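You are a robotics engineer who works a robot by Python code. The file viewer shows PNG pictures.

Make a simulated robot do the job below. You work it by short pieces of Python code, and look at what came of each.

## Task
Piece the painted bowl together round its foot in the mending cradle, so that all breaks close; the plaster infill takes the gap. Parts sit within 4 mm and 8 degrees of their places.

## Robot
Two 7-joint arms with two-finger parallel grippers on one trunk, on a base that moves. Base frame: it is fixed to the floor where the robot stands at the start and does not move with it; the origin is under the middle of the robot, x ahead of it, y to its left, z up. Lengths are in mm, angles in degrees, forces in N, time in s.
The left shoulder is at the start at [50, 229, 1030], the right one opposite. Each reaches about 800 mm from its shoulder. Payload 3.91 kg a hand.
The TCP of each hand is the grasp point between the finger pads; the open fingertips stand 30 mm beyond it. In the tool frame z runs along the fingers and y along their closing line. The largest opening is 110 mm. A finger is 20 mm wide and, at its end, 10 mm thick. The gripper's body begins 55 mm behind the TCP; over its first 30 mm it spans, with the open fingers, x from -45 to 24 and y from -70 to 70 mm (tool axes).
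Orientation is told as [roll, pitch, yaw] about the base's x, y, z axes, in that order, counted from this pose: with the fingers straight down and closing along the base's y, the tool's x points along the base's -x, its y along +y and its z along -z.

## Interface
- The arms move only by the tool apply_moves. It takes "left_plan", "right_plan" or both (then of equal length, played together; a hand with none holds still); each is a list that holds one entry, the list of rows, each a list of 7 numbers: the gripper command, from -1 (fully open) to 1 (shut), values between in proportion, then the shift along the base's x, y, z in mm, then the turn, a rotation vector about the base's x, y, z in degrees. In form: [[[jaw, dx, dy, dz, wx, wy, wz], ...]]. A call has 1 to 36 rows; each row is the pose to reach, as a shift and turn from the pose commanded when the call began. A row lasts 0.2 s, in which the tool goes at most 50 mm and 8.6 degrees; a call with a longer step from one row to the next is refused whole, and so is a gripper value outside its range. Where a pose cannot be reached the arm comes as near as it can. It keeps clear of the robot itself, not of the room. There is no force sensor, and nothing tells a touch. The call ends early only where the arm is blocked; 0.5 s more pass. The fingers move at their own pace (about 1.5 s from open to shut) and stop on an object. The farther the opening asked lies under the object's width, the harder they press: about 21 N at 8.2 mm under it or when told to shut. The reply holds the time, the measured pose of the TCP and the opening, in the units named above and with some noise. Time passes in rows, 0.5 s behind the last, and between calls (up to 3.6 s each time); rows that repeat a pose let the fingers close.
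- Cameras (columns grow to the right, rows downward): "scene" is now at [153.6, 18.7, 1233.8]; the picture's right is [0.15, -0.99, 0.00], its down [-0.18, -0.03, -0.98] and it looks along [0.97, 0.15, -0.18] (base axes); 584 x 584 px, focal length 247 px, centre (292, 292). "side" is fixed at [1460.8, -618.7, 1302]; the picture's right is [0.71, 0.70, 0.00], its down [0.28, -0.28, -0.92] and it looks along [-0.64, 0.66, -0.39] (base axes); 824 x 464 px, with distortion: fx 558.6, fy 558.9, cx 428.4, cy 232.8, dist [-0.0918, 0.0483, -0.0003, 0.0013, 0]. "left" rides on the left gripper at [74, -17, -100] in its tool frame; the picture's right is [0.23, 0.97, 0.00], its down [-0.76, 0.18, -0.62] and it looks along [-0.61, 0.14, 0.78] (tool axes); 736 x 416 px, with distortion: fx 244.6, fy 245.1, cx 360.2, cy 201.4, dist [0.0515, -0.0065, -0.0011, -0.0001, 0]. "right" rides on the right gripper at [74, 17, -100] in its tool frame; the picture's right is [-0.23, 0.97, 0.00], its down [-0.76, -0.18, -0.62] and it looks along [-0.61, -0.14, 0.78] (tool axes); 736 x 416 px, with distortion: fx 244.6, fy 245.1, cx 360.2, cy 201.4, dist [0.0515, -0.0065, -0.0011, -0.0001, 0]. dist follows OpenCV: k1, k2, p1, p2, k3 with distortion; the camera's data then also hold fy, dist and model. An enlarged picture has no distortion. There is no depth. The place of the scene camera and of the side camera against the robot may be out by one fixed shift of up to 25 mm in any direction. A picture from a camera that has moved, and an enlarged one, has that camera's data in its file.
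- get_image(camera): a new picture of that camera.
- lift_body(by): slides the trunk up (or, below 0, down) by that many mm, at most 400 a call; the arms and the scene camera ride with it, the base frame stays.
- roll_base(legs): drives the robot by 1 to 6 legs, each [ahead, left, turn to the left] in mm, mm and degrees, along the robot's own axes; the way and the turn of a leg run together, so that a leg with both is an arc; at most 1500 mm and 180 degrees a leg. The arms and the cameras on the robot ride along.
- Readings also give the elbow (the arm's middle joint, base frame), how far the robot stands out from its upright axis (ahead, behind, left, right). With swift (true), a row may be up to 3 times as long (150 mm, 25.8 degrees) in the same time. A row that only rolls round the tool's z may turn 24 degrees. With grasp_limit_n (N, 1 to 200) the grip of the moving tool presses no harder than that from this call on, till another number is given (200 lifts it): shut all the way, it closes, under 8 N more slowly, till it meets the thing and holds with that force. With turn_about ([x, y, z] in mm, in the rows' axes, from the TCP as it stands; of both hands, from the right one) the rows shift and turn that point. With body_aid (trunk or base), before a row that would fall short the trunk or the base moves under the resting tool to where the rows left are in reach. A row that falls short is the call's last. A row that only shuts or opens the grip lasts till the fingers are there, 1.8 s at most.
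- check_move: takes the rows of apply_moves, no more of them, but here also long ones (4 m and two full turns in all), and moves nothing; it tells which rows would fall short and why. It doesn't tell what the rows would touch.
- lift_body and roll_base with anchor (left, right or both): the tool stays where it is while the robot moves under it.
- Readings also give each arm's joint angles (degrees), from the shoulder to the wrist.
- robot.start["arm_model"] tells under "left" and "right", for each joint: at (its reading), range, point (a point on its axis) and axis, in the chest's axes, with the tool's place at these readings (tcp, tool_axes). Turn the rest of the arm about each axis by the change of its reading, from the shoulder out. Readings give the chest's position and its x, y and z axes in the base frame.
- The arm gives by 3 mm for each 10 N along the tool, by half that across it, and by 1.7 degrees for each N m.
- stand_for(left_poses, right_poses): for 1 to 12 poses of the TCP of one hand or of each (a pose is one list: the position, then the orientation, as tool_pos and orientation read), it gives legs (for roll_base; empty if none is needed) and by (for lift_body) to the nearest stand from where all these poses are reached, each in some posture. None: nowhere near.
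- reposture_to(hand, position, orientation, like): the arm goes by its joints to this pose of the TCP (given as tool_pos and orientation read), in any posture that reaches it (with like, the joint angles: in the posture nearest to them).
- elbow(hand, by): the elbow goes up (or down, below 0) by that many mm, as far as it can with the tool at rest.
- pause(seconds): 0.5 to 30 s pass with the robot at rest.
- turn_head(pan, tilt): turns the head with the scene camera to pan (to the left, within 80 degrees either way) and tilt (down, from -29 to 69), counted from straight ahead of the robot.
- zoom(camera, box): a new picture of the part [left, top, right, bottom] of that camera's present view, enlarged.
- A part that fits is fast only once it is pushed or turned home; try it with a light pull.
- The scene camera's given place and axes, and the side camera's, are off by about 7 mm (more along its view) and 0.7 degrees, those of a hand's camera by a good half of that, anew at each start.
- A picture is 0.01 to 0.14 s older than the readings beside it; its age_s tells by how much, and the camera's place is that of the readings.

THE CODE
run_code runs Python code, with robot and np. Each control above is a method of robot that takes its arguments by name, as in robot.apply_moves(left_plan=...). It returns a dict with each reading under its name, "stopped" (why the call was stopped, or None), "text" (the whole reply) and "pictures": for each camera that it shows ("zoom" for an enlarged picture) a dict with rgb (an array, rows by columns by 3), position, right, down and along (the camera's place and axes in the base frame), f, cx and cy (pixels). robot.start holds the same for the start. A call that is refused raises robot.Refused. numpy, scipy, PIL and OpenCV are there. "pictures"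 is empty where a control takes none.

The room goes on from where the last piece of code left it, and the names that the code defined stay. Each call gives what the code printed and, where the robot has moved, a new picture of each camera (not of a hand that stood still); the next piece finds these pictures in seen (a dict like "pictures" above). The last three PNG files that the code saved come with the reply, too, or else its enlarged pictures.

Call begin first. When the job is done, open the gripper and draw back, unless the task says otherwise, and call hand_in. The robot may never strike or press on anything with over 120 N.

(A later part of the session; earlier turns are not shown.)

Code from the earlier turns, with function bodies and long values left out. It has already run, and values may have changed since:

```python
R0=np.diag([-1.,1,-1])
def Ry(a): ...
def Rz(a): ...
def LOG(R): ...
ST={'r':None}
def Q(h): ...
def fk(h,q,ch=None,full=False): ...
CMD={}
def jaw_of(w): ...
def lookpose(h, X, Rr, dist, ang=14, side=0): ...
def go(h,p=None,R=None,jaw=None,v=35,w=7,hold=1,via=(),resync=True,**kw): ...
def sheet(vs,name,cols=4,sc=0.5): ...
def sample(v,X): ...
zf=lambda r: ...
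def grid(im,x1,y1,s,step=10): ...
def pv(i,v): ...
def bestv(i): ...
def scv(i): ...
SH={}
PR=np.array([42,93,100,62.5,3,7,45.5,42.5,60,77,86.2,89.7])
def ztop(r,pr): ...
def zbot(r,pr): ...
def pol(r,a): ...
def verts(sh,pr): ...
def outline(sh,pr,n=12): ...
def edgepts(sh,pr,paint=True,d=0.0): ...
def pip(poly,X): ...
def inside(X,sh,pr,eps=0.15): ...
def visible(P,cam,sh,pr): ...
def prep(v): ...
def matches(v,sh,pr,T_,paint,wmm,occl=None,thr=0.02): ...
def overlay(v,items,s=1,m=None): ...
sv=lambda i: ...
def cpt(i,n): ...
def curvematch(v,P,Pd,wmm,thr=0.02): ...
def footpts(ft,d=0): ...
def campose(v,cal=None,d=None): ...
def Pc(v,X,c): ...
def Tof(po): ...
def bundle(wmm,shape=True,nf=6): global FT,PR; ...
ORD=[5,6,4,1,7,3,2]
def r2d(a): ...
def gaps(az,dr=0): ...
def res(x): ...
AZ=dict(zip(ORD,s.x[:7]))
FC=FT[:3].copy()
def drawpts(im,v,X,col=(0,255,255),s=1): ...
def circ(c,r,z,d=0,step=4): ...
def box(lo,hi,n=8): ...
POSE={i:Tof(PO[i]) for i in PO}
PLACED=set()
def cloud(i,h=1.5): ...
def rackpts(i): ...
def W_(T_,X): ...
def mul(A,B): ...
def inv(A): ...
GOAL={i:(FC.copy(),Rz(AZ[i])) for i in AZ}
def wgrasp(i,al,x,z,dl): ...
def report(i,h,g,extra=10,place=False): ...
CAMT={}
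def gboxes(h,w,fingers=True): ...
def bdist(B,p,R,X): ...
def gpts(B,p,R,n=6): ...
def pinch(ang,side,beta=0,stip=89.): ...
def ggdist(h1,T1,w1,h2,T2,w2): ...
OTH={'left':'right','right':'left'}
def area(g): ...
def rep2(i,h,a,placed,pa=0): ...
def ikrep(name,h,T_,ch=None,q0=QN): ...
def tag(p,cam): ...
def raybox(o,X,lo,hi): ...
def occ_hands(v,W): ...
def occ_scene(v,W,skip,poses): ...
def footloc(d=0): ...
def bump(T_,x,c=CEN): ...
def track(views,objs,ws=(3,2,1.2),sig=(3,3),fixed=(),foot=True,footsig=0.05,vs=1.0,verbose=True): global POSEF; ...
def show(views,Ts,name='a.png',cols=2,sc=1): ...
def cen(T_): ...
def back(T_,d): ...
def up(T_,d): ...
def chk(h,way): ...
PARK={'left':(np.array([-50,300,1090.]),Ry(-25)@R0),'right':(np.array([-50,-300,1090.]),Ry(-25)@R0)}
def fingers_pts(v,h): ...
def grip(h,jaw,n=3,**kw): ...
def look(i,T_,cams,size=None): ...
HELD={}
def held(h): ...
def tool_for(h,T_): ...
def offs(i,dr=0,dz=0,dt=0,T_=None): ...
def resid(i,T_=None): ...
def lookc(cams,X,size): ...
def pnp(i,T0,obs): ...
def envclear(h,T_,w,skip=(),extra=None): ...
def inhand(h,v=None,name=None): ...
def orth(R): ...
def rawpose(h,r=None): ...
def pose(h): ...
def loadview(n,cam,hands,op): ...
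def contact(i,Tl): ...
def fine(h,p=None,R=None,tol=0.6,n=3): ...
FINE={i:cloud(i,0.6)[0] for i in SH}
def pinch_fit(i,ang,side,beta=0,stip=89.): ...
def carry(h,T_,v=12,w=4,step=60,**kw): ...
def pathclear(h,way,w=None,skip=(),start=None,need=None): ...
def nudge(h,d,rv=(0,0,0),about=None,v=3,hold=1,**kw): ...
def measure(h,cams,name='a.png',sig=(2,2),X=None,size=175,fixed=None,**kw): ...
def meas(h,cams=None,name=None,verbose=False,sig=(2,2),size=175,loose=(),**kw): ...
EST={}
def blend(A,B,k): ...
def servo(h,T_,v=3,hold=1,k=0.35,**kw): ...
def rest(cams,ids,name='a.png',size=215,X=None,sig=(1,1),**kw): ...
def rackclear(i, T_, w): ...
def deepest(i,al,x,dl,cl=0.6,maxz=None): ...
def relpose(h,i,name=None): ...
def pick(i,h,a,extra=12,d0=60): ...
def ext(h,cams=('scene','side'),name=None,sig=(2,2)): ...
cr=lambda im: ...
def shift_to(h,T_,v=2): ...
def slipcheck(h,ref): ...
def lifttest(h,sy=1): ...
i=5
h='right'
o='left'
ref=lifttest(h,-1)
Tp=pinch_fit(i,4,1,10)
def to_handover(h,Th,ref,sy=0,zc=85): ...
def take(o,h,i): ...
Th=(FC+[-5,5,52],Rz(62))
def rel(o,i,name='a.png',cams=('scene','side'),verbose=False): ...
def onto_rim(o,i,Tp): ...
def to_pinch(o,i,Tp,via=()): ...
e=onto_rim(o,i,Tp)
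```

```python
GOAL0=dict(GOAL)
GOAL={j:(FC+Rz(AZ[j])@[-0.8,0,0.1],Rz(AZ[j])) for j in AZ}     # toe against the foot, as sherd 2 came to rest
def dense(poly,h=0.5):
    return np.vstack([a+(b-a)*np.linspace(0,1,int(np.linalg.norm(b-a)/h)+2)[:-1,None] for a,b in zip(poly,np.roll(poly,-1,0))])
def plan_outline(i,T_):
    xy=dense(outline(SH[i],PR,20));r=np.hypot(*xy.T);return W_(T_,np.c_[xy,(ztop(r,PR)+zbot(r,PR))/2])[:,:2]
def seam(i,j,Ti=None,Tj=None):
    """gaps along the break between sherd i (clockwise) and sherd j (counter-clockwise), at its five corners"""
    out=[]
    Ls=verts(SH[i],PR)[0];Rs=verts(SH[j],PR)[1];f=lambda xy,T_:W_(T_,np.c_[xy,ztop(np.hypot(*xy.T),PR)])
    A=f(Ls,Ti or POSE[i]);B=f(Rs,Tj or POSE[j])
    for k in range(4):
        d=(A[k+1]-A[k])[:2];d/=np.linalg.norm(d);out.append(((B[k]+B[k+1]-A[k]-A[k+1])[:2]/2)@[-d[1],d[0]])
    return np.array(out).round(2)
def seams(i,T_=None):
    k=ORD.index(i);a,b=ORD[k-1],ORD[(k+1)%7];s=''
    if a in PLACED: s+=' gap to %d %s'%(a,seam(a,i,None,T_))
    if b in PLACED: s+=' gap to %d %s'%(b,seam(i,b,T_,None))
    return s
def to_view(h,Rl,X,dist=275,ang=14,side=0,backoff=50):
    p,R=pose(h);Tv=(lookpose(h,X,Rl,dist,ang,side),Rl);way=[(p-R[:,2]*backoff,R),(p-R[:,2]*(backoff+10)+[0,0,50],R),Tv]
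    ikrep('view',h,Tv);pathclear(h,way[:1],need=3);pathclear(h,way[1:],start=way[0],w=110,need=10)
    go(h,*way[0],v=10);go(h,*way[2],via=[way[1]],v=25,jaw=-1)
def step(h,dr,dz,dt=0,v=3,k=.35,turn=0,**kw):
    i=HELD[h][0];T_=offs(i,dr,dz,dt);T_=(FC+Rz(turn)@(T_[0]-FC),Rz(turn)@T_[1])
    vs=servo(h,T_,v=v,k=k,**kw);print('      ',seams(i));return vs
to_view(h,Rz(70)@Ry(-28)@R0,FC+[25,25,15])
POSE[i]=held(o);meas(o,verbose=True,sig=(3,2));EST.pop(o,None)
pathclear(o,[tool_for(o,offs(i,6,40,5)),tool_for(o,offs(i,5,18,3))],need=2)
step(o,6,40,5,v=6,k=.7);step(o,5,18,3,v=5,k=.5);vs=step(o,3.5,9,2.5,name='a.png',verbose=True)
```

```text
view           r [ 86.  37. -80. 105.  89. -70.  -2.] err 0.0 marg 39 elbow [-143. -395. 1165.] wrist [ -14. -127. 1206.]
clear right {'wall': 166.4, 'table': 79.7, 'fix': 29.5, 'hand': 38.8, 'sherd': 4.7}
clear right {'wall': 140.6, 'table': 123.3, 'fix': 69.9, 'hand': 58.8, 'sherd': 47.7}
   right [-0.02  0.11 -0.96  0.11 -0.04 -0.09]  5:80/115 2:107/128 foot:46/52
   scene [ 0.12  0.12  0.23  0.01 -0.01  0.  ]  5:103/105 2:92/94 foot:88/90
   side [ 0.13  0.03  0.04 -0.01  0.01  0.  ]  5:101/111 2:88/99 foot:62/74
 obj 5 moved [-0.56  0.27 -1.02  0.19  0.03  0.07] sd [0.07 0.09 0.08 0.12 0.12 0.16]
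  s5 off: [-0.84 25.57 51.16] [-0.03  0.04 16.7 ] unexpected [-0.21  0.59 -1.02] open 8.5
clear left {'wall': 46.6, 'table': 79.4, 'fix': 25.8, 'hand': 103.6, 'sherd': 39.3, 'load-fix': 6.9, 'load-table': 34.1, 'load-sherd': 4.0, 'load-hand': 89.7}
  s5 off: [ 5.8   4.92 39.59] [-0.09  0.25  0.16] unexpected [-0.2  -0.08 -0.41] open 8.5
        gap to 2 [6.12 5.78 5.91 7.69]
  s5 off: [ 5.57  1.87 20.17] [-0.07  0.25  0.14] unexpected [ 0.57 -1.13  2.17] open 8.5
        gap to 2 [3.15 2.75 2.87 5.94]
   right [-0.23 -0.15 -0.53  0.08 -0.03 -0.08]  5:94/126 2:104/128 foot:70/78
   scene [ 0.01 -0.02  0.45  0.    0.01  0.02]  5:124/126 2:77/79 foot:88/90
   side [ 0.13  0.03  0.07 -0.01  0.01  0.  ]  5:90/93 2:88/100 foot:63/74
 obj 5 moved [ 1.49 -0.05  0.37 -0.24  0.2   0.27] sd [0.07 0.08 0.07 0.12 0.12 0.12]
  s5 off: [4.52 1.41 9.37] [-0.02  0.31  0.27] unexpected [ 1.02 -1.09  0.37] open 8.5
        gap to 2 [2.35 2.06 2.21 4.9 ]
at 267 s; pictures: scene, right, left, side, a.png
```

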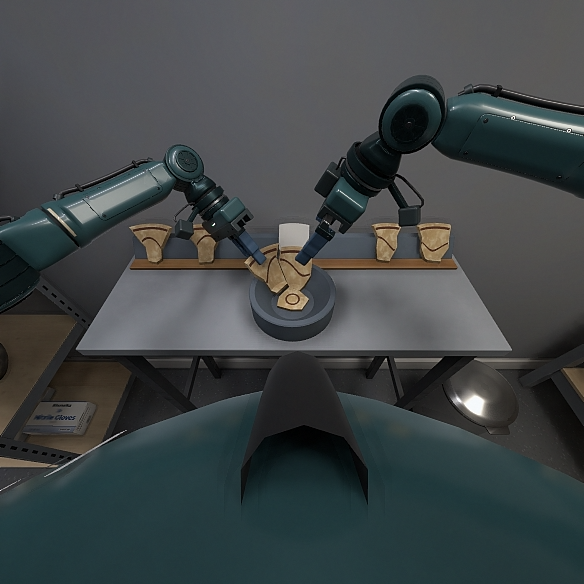

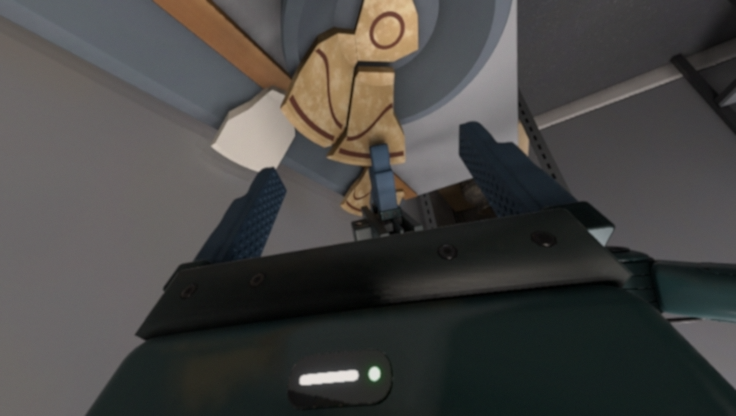

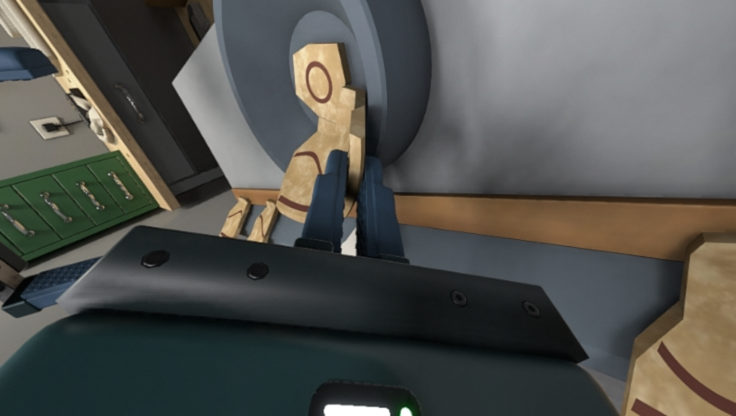

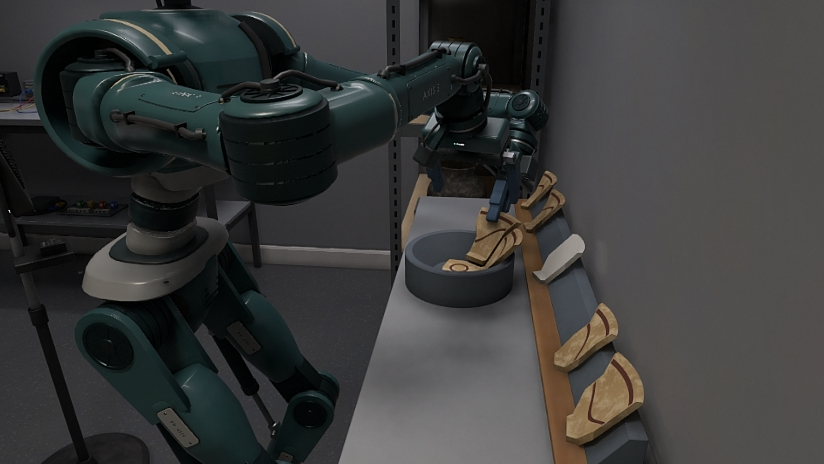

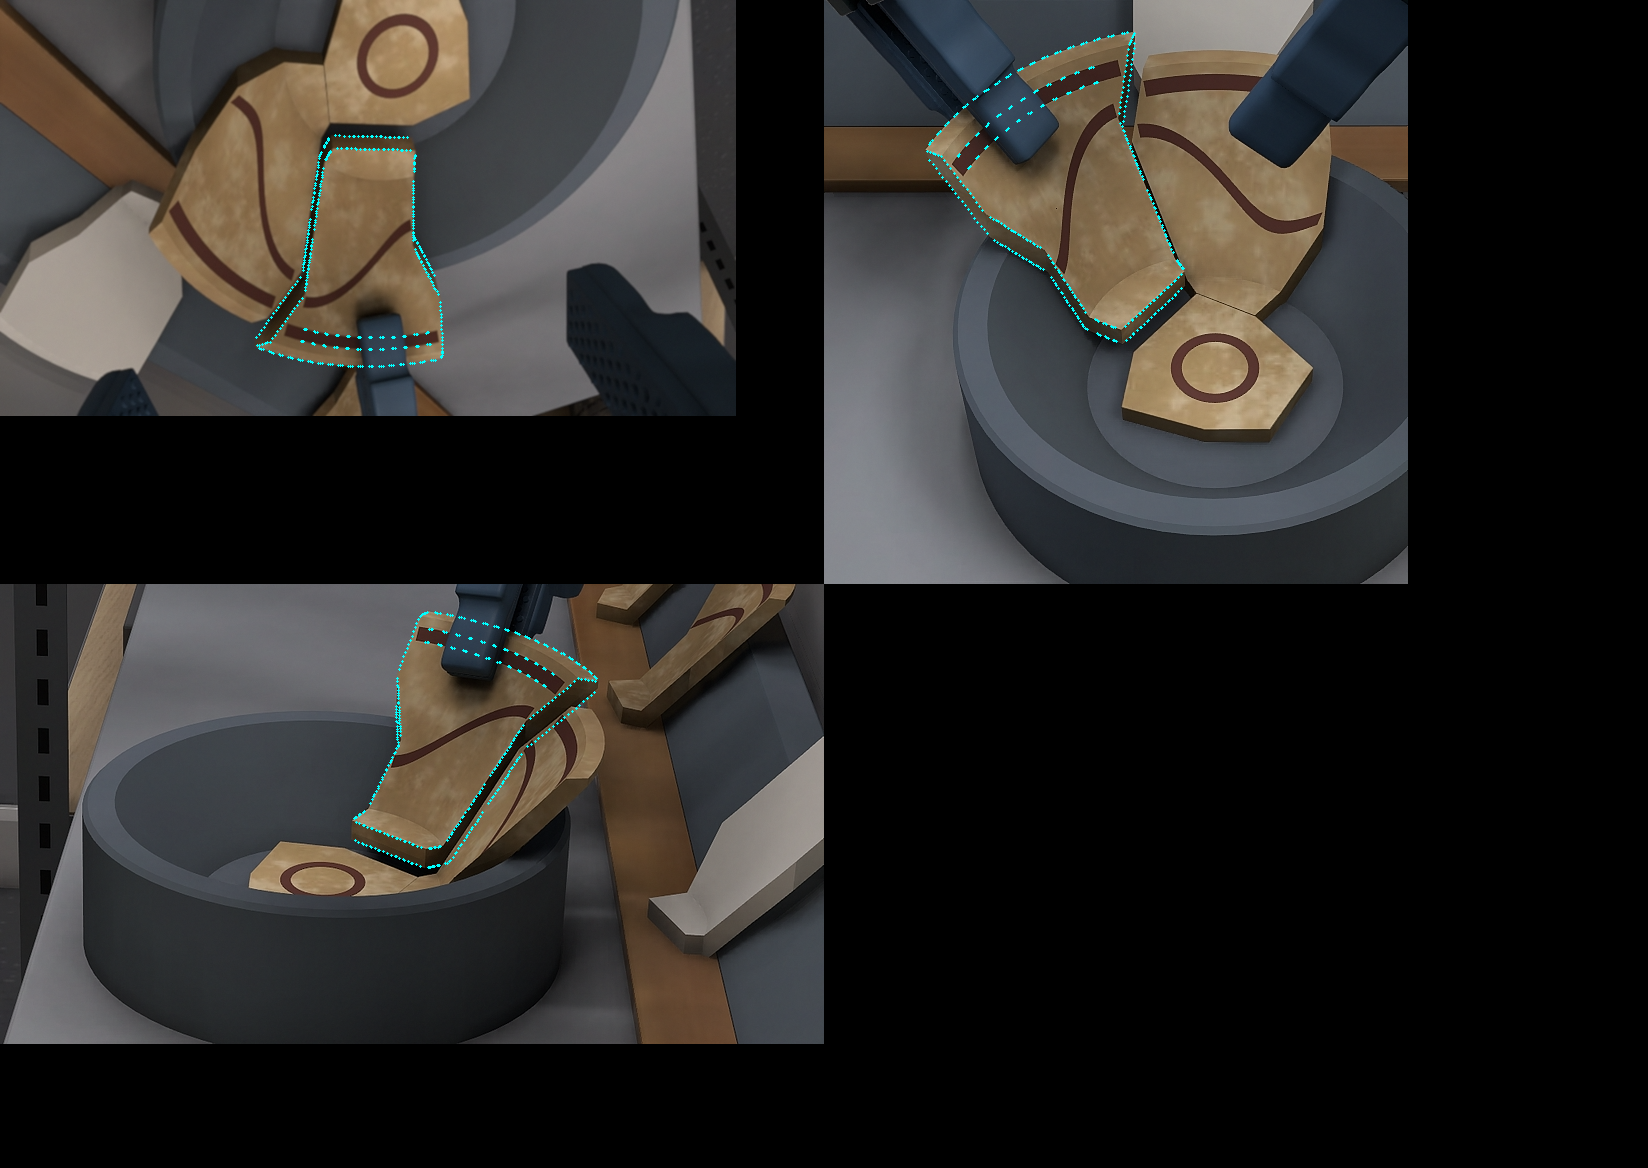

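```python
step(o,2.0,4.5,1.8,hold=2,k=.5);step(o,1.0,2.2,1.0,hold=2,loose=[2]);vs=step(o,0.2,0.7,0.3,hold=2,loose=[2],name='a.png')
```

```text
s5 off: [1.94 1.66 3.65] [ 0.39 -0.06  0.18] unexpected [-0.06 -0.14 -0.85] open 8.5
        gap to 2 [2.16 1.99 1.92 2.52]
   sherd 2 moved [ 0.    0.23 -0.13] now [-0.08  0.62 -0.08] [ 0.37 -0.05  0.33]
  s5 off: [1.03 1.13 2.41] [ 0.07  0.3  -0.3 ] unexpected [0.03 0.13 0.21] open 8.5
        gap to 2 [1.12 1.06 1.03 1.24]
   sherd 2 moved [ 0.03 -0.07 -0.04] now [-0.04  0.56 -0.12] [ 0.37 -0.01  0.04]
  s5 off: [0.55 0.44 0.65] [ 0.22  0.42 -0.15] unexpected [ 0.35  0.14 -0.05] open 8.5
        gap to 2 [0.28 0.34 0.41 0.7 ]
at 269 s; pictures: scene, left, side, a.png
```

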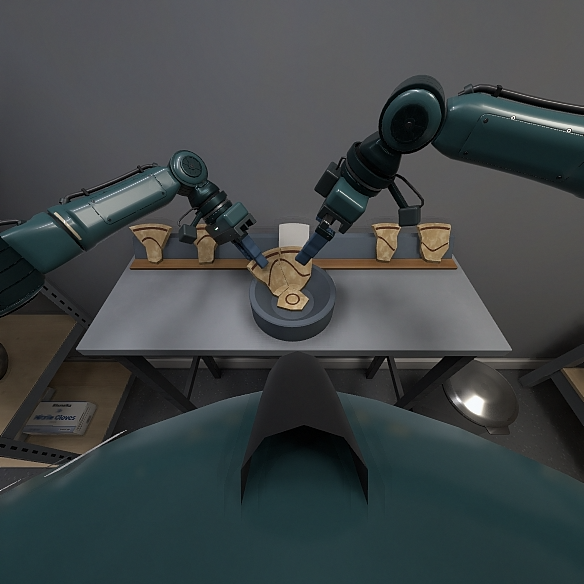

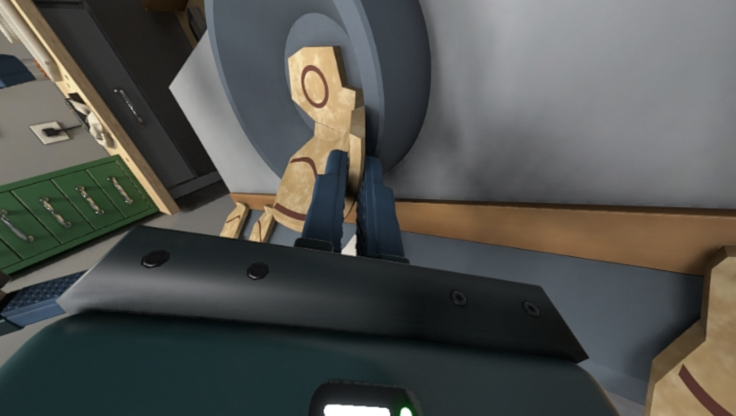

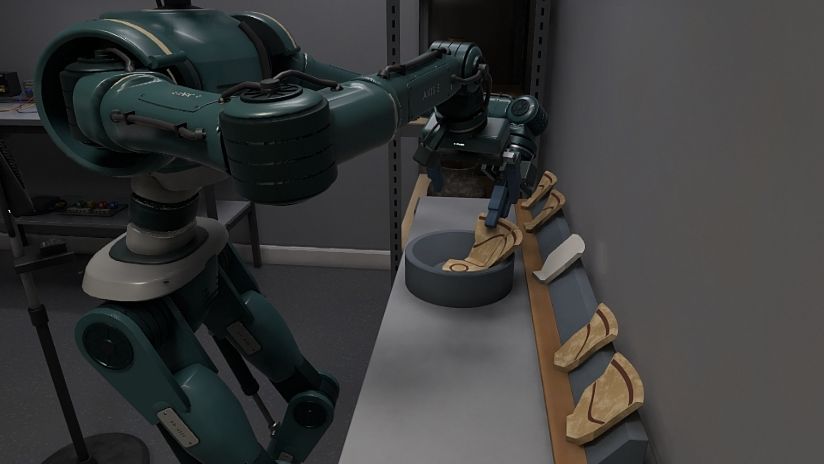

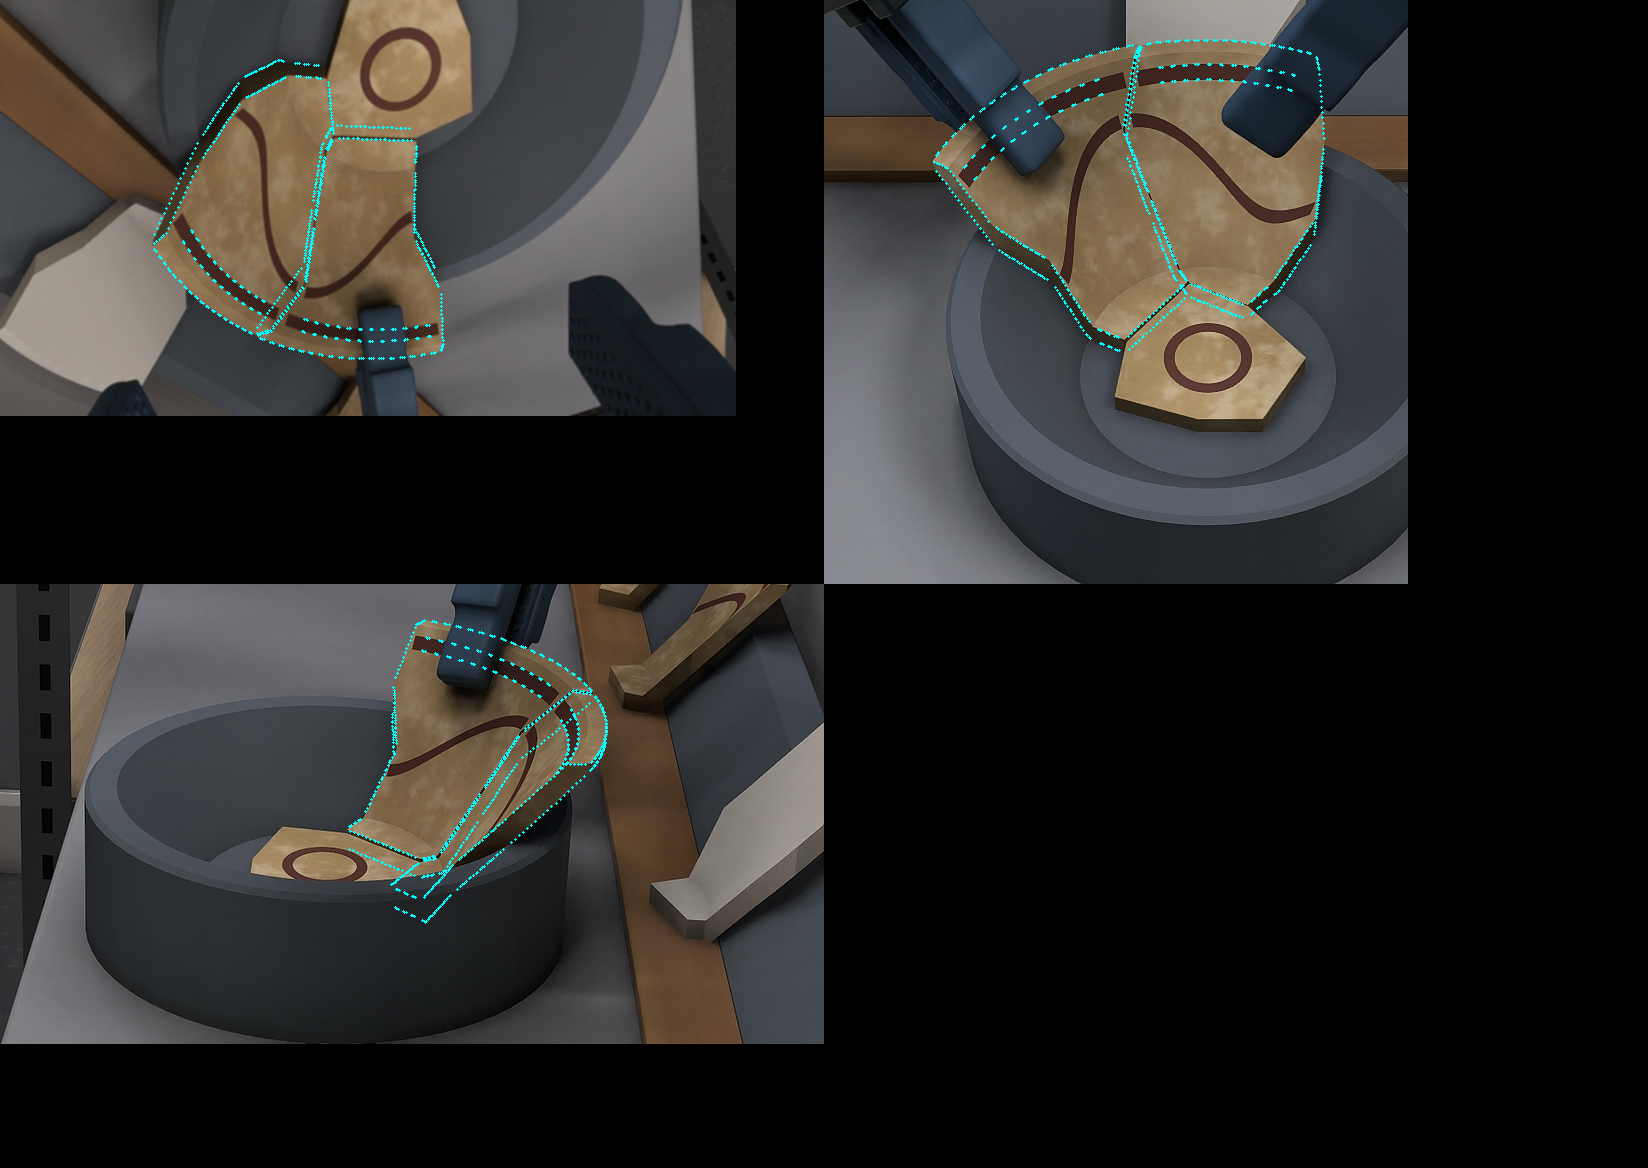

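```python
step(o,-0.3,-0.1,-0.3,hold=2,loose=[2])
def release(o,loose=(),w=19):
    i=HELD[o][0];grip(o,jaw_of(w),n=4);meas(o,loose=loose);print('      ',seams(i));HELD.pop(o);EST.pop(o,None);PLACED.add(i)
def withdraw(o,extra=(0,0,40),need=2.5):
    p,R=pose(o);way=[(p-R[:,2]*40,R),(p-R[:,2]*50+np.array(extra),R)];pathclear(o,way,need=need);go(o,*way[0],v=6);go(o,*way[1],v=20)
release(o,loose=[2]);withdraw(o,(-30,20,40))
vs=rest(['right','scene','side'],[2,5],name=None,X=FC+[25,15,20],size=185);print(seam(2,5));sheet(vs,'a.png',2,1)
```

```text
sherd 2 moved [-0.04 -0.68 -0.1 ] now [-0.   -0.12 -0.22] [ 0.13  0.25 -0.28]
  s5 off: [ 0.08 -0.27  0.04] [-0.18 -0.05  0.17] unexpected [0.38 0.03 0.14] open 8.5
        gap to 2 [-0.31 -0.1   0.28  0.66]
   sherd 2 moved [ 0.23 -0.06 -0.19] now [ 0.23 -0.16 -0.41] [ 0.02  0.18 -0.6 ]
  s5 off: [ 0.5  -0.37 -0.28] [ 0.04  0.56 -0.02] unexpected [ 0.43 -0.09 -0.32] open 19.2
        gap to 2 [-0.03  0.19  0.53  1.03]
clear left {'wall': 41.1, 'table': 65.4, 'fix': 16.4, 'hand': 104.4, 'sherd': 3.2}
   right [-0.22 -0.18 -0.33  0.04 -0.08 -0.03]  2:85/128 5:68/108 foot:68/80
   scene [-0.27 -0.13  0.11  0.   -0.01 -0.  ]  2:72/78 5:125/128 foot:89/90
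   side [ 0.28  0.03 -0.04 -0.    0.02 -0.  ]  2:78/98 5:87/97 foot:60/73
 obj 2 moved [-0.03 -0.04  0.03  0.05 -0.04  0.03] sd [0.1  0.11 0.1  0.12 0.13 0.13]
 obj 5 moved [ 0.03 -0.   -0.06  0.05  0.17  0.19] sd [0.1  0.11 0.09 0.12 0.14 0.14]
s2 at rest [ 0.2  -0.2  -0.38] [ 0.08  0.15 -0.57]
s5 at rest [ 0.52 -0.38 -0.34] [0.2  0.64 0.17]
[-0.06  0.17  0.51  1.23]
at 274 s; pictures: scene, left, side, a.png
```

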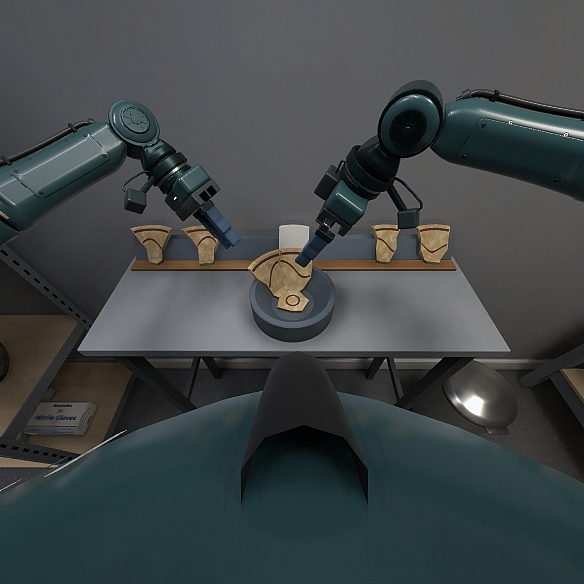

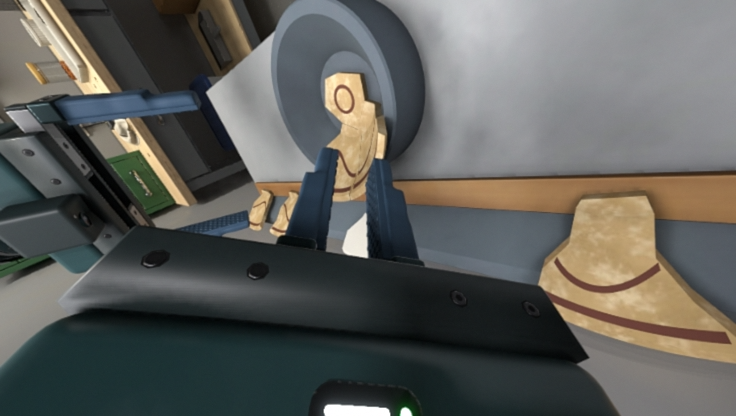

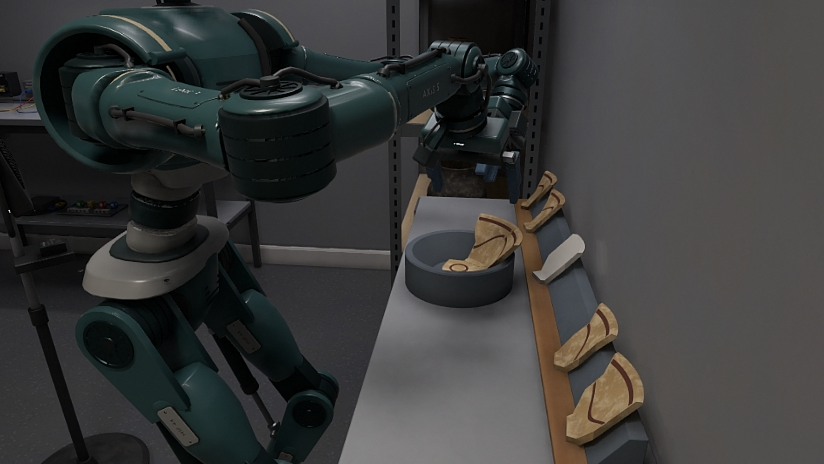

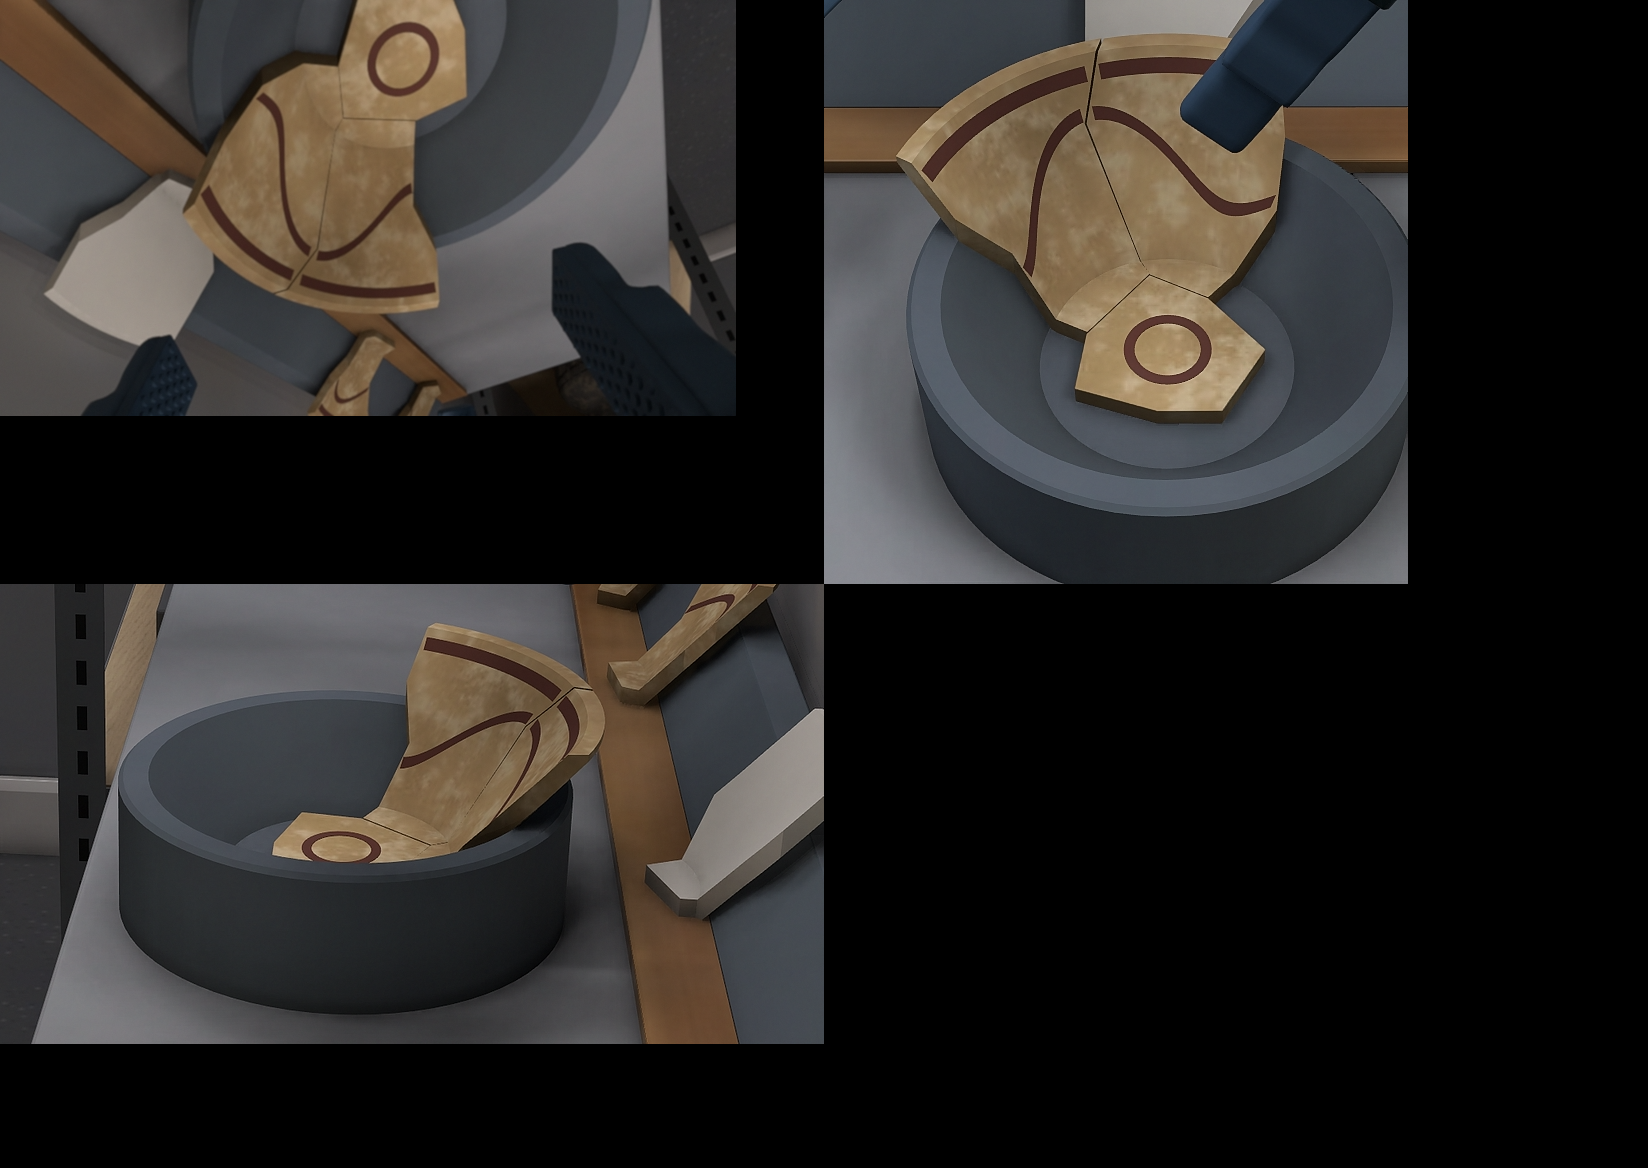

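```python
pathclear('left',[PARK['left']],need=10);go('left',*PARK['left'],v=25)
i=6;h='right';o='left'
Tm=(np.array([20,-230,1040.]),Ry(-35)@R0);pathclear(h,[Tm],need=10);go(h,*Tm,v=25)
pick(i,h,deepest(i,50,61.5,-1.1,0.4))
ref=lifttest(h,1)
Tw=inv(HELD[h][1]);Tp=pinch_fit(i,1,1,0);Th=(FC+[-5,5,58],Rz(85))
print('hands',ggdist(h,Tw,68,o,Tp,28),envclear(o,mul(GOAL[i],Tp),22,skip=[i]),envclear(h,mul(Th,Tw),68,skip=[i]))
ikrep('give',h,mul(Th,Tw));ikrep('take',o,mul(Th,Tp));ikrep('place',o,mul(GOAL[i],Tp))
```

```text
clear left {'wall': 83.5, 'table': 139.6, 'fix': 99.1, 'hand': 123.8, 'sherd': 67.3}
clear right {'wall': 140.4, 'table': 160.1, 'fix': 104.6, 'hand': 261.0, 'sherd': 83.9}
clear right {'wall': 111.1, 'table': 59.5, 'fix': 51.6, 'hand': 393.6, 'sherd': 51.7}
clear right {'wall': 65.5, 'table': 21.0, 'fix': 0.7, 'hand': 418.8, 'sherd': 6.0}
before closing: y 26.3 -25.6 x -8.7..5.6 z 20.1..27.6 | x -8.7..3.7 z 20.2..27.8 tool err [-0.1  -0.33 -0.74]
opening 50.8 model 51.8431939770349
in hand: shift [-0.17 -0.2  -0.26] turn [ 0.34 -0.14 -0.39] open 50.8 t 288.1
y 26.0 -25.9 x -8.7..4.7 z 20.0..27.5 | x -8.2..3.4 z 19.8..27.4
lifted (array([0.05, 0.03], dtype=float32), 1.0) 50.8
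shaken (array([0.03, 0.01], dtype=float32), 1.0) 50.8
shaken (array([0.01, 0.01], dtype=float32), 1.0) 50.8
shaken (array([0.05, 0.01], dtype=float32), 1.0) 50.8
in hand (all cameras): shift [-0.03 -0.02  0.12] turn [ 0.19 -0.28  0.1 ] open 50.8
y 26.0 -25.9 x -8.7..4.6 z 20.2..27.8 | x -7.3..3.4 z 19.9..27.5 lowest 861.0
pinch turn [ 0.16 -0.03] width 7.65
hands 36.03897487875987 {'wall': 189.5, 'table': 58.0, 'cradle': 8.4, 'rack': 120.3, 's5': 20.1} {'wall': 162.8, 'table': 86.7, 'cradle': 31.8, 'rack': 105.0, 's5': 17.9}
give           r [ 65.  30. -76. 101.  87. -48. -23.] err 0.0 marg 43 elbow [-148. -365. 1069.] wrist [ -14.  -96. 1086.]
take           l [ 70.  48. -70. 102. 105. -70.  44.] err 0.0 marg 42 elbow [-191.  449. 1115.] wrist [  11.  229. 1152.]
place          l [ 63.  49. -72. 105.  96. -61.  50.] err 0.0 marg 39 elbow [-205.  452. 1090.] wrist [ -10.  224. 1094.]
at 293 s; pictures: scene, right, left, side, a.png
```

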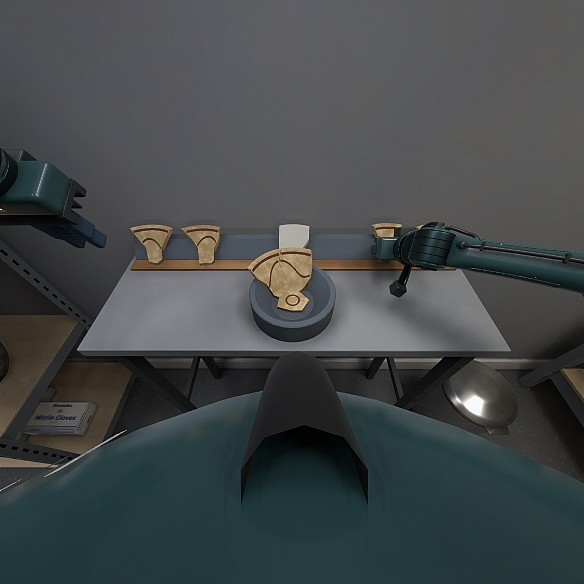

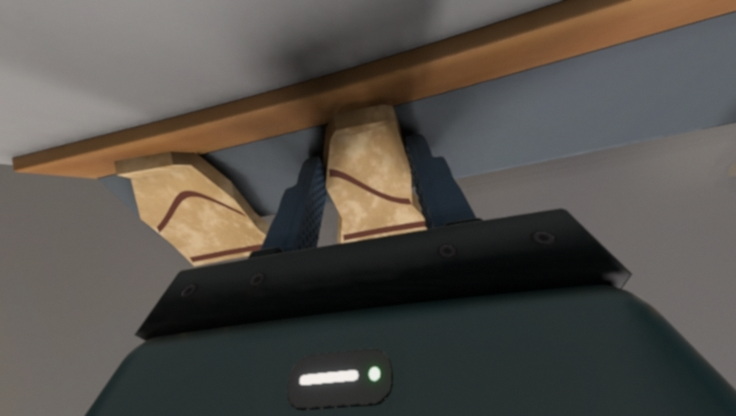

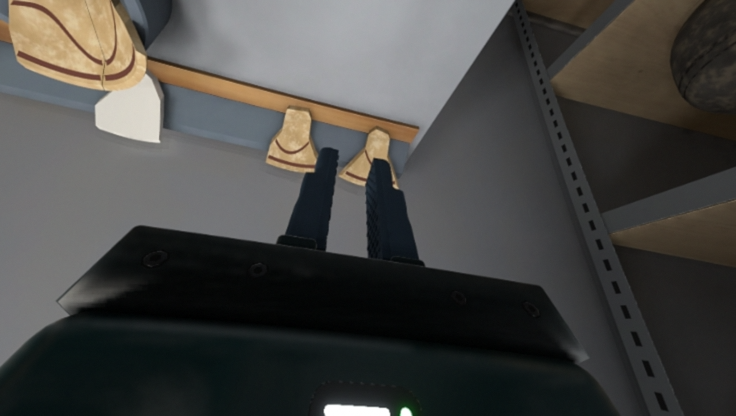

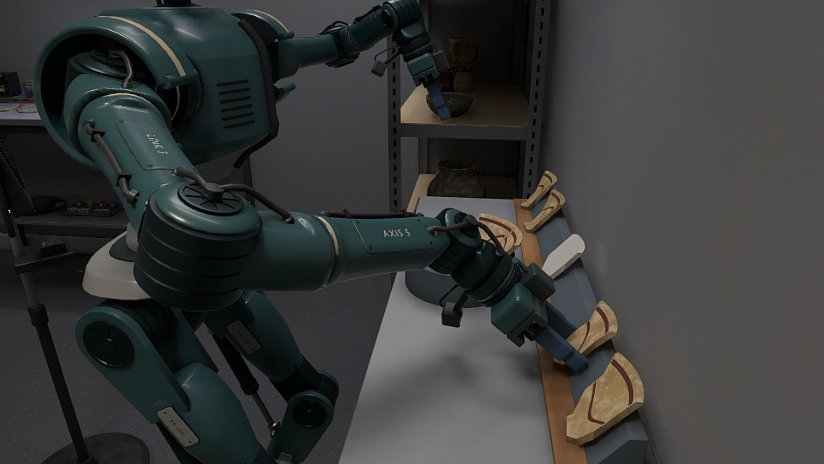

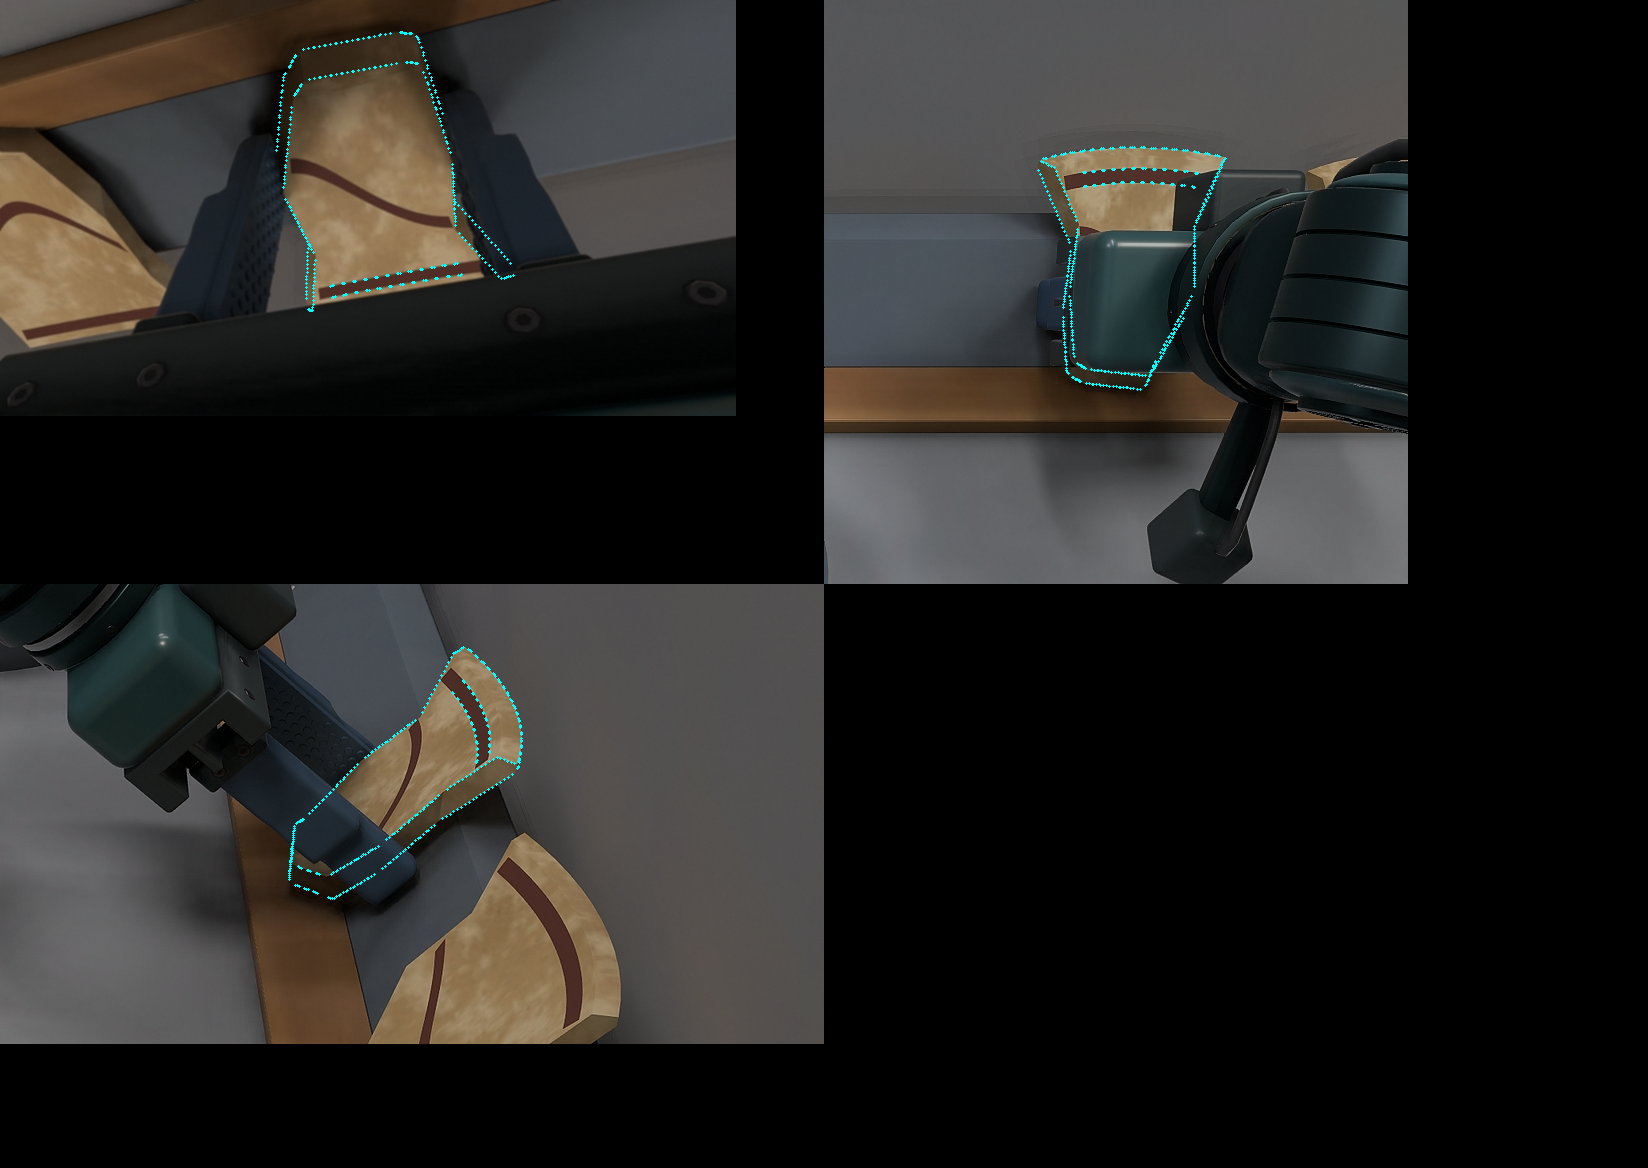

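```python
to_handover(h,Th,ref,sy=1,zc=92)
e=to_pinch(o,i,Tp)
if e<2.5:
    take(o,h,i)
    to_view(h,Rz(80)@Ry(-28)@R0,FC+[5,35,15])
    vs=meas(o,verbose=True,sig=(3,2),name='b.png');EST.pop(o,None)
```

```text
clear right {'wall': 73.3, 'table': 34.2, 'fix': 14.8, 'hand': 413.8, 'sherd': 50.3, 'load-fix': 12.9, 'load-table': 21.3, 'load-sherd': 37.9, 'load-hand': 513.0}
clear right {'wall': 82.5, 'table': 54.3, 'fix': 32.3, 'hand': 206.9, 'sherd': 21.3, 'load-fix': 30.2, 'load-table': 41.3, 'load-sherd': 25.8, 'load-hand': 171.7}
(array([0.09, 0.05], dtype=float32), 1.0) (array([0.11, 0.03], dtype=float32), 1.0) (array([-0.  , -0.05], dtype=float32), 0.99) (array([ 0.01, -0.07], dtype=float32), 0.99) 
seen - expected [ 1.23  0.34 -0.82]
clear left {'wall': 169.6, 'table': 146.9, 'fix': 100.8, 'hand': 67.0, 'sherd': 22.6}
every row is in reach
clear left {'wall': 172.3, 'table': 113.7, 'fix': 60.5, 'hand': 32.0, 'sherd': 10.1}
in line with the pads: y -5.8..2.0, z from 50.5
in line with the pads: y -5.8..2.1, z from 17.9
in line with the pads: y -4.2..3.8, z from 7.3
pinch error [ 2.02 -0.02  0.06] [0.17 0.08 0.01] q [ 72.1  47.3 -71.9 101.6 105.1 -69.2  44.7]
pinch 7.4 giver 50.8 50.8
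in line with the pads: y -4.4..3.4, z from 6.6
pinch now 7.4
view           r [ 85.  35. -79. 103.  94. -71. -13.] err 0.0 marg 41 elbow [-138. -387. 1161.] wrist [  -6. -121. 1206.]
clear right {'wall': 163.6, 'table': 93.7, 'fix': 39.8, 'hand': 37.5, 'sherd': 5.9}
clear right {'wall': 146.9, 'table': 130.8, 'fix': 76.2, 'hand': 64.5, 'sherd': 53.3}
   right [-1.15 -0.38 -0.56  0.05 -0.24 -0.09]  6:82/114 2:93/112 5:64/98 foot:46/55
   scene [-0.03 -0.04  0.49  0.02 -0.02  0.  ]  6:99/103 2:85/92 5:65/71 foot:89/90
   side [ 0.29  0.03 -0.06 -0.    0.02  0.  ]  6:96/96 2:85/97 5:82/97 foot:63/75
 obj 6 moved [-0.05  0.13 -0.04  0.1  -0.12  0.04] sd [0.06 0.09 0.07 0.12 0.12 0.15]
  s6 off: [ 3.64 -3.88 57.3 ] [-0.08 -0.34 -6.19] unexpected [ 0.14  0.04 -0.04] open 7.4
at 320 s; pictures: scene, right, left, side, a.png, b.png
```

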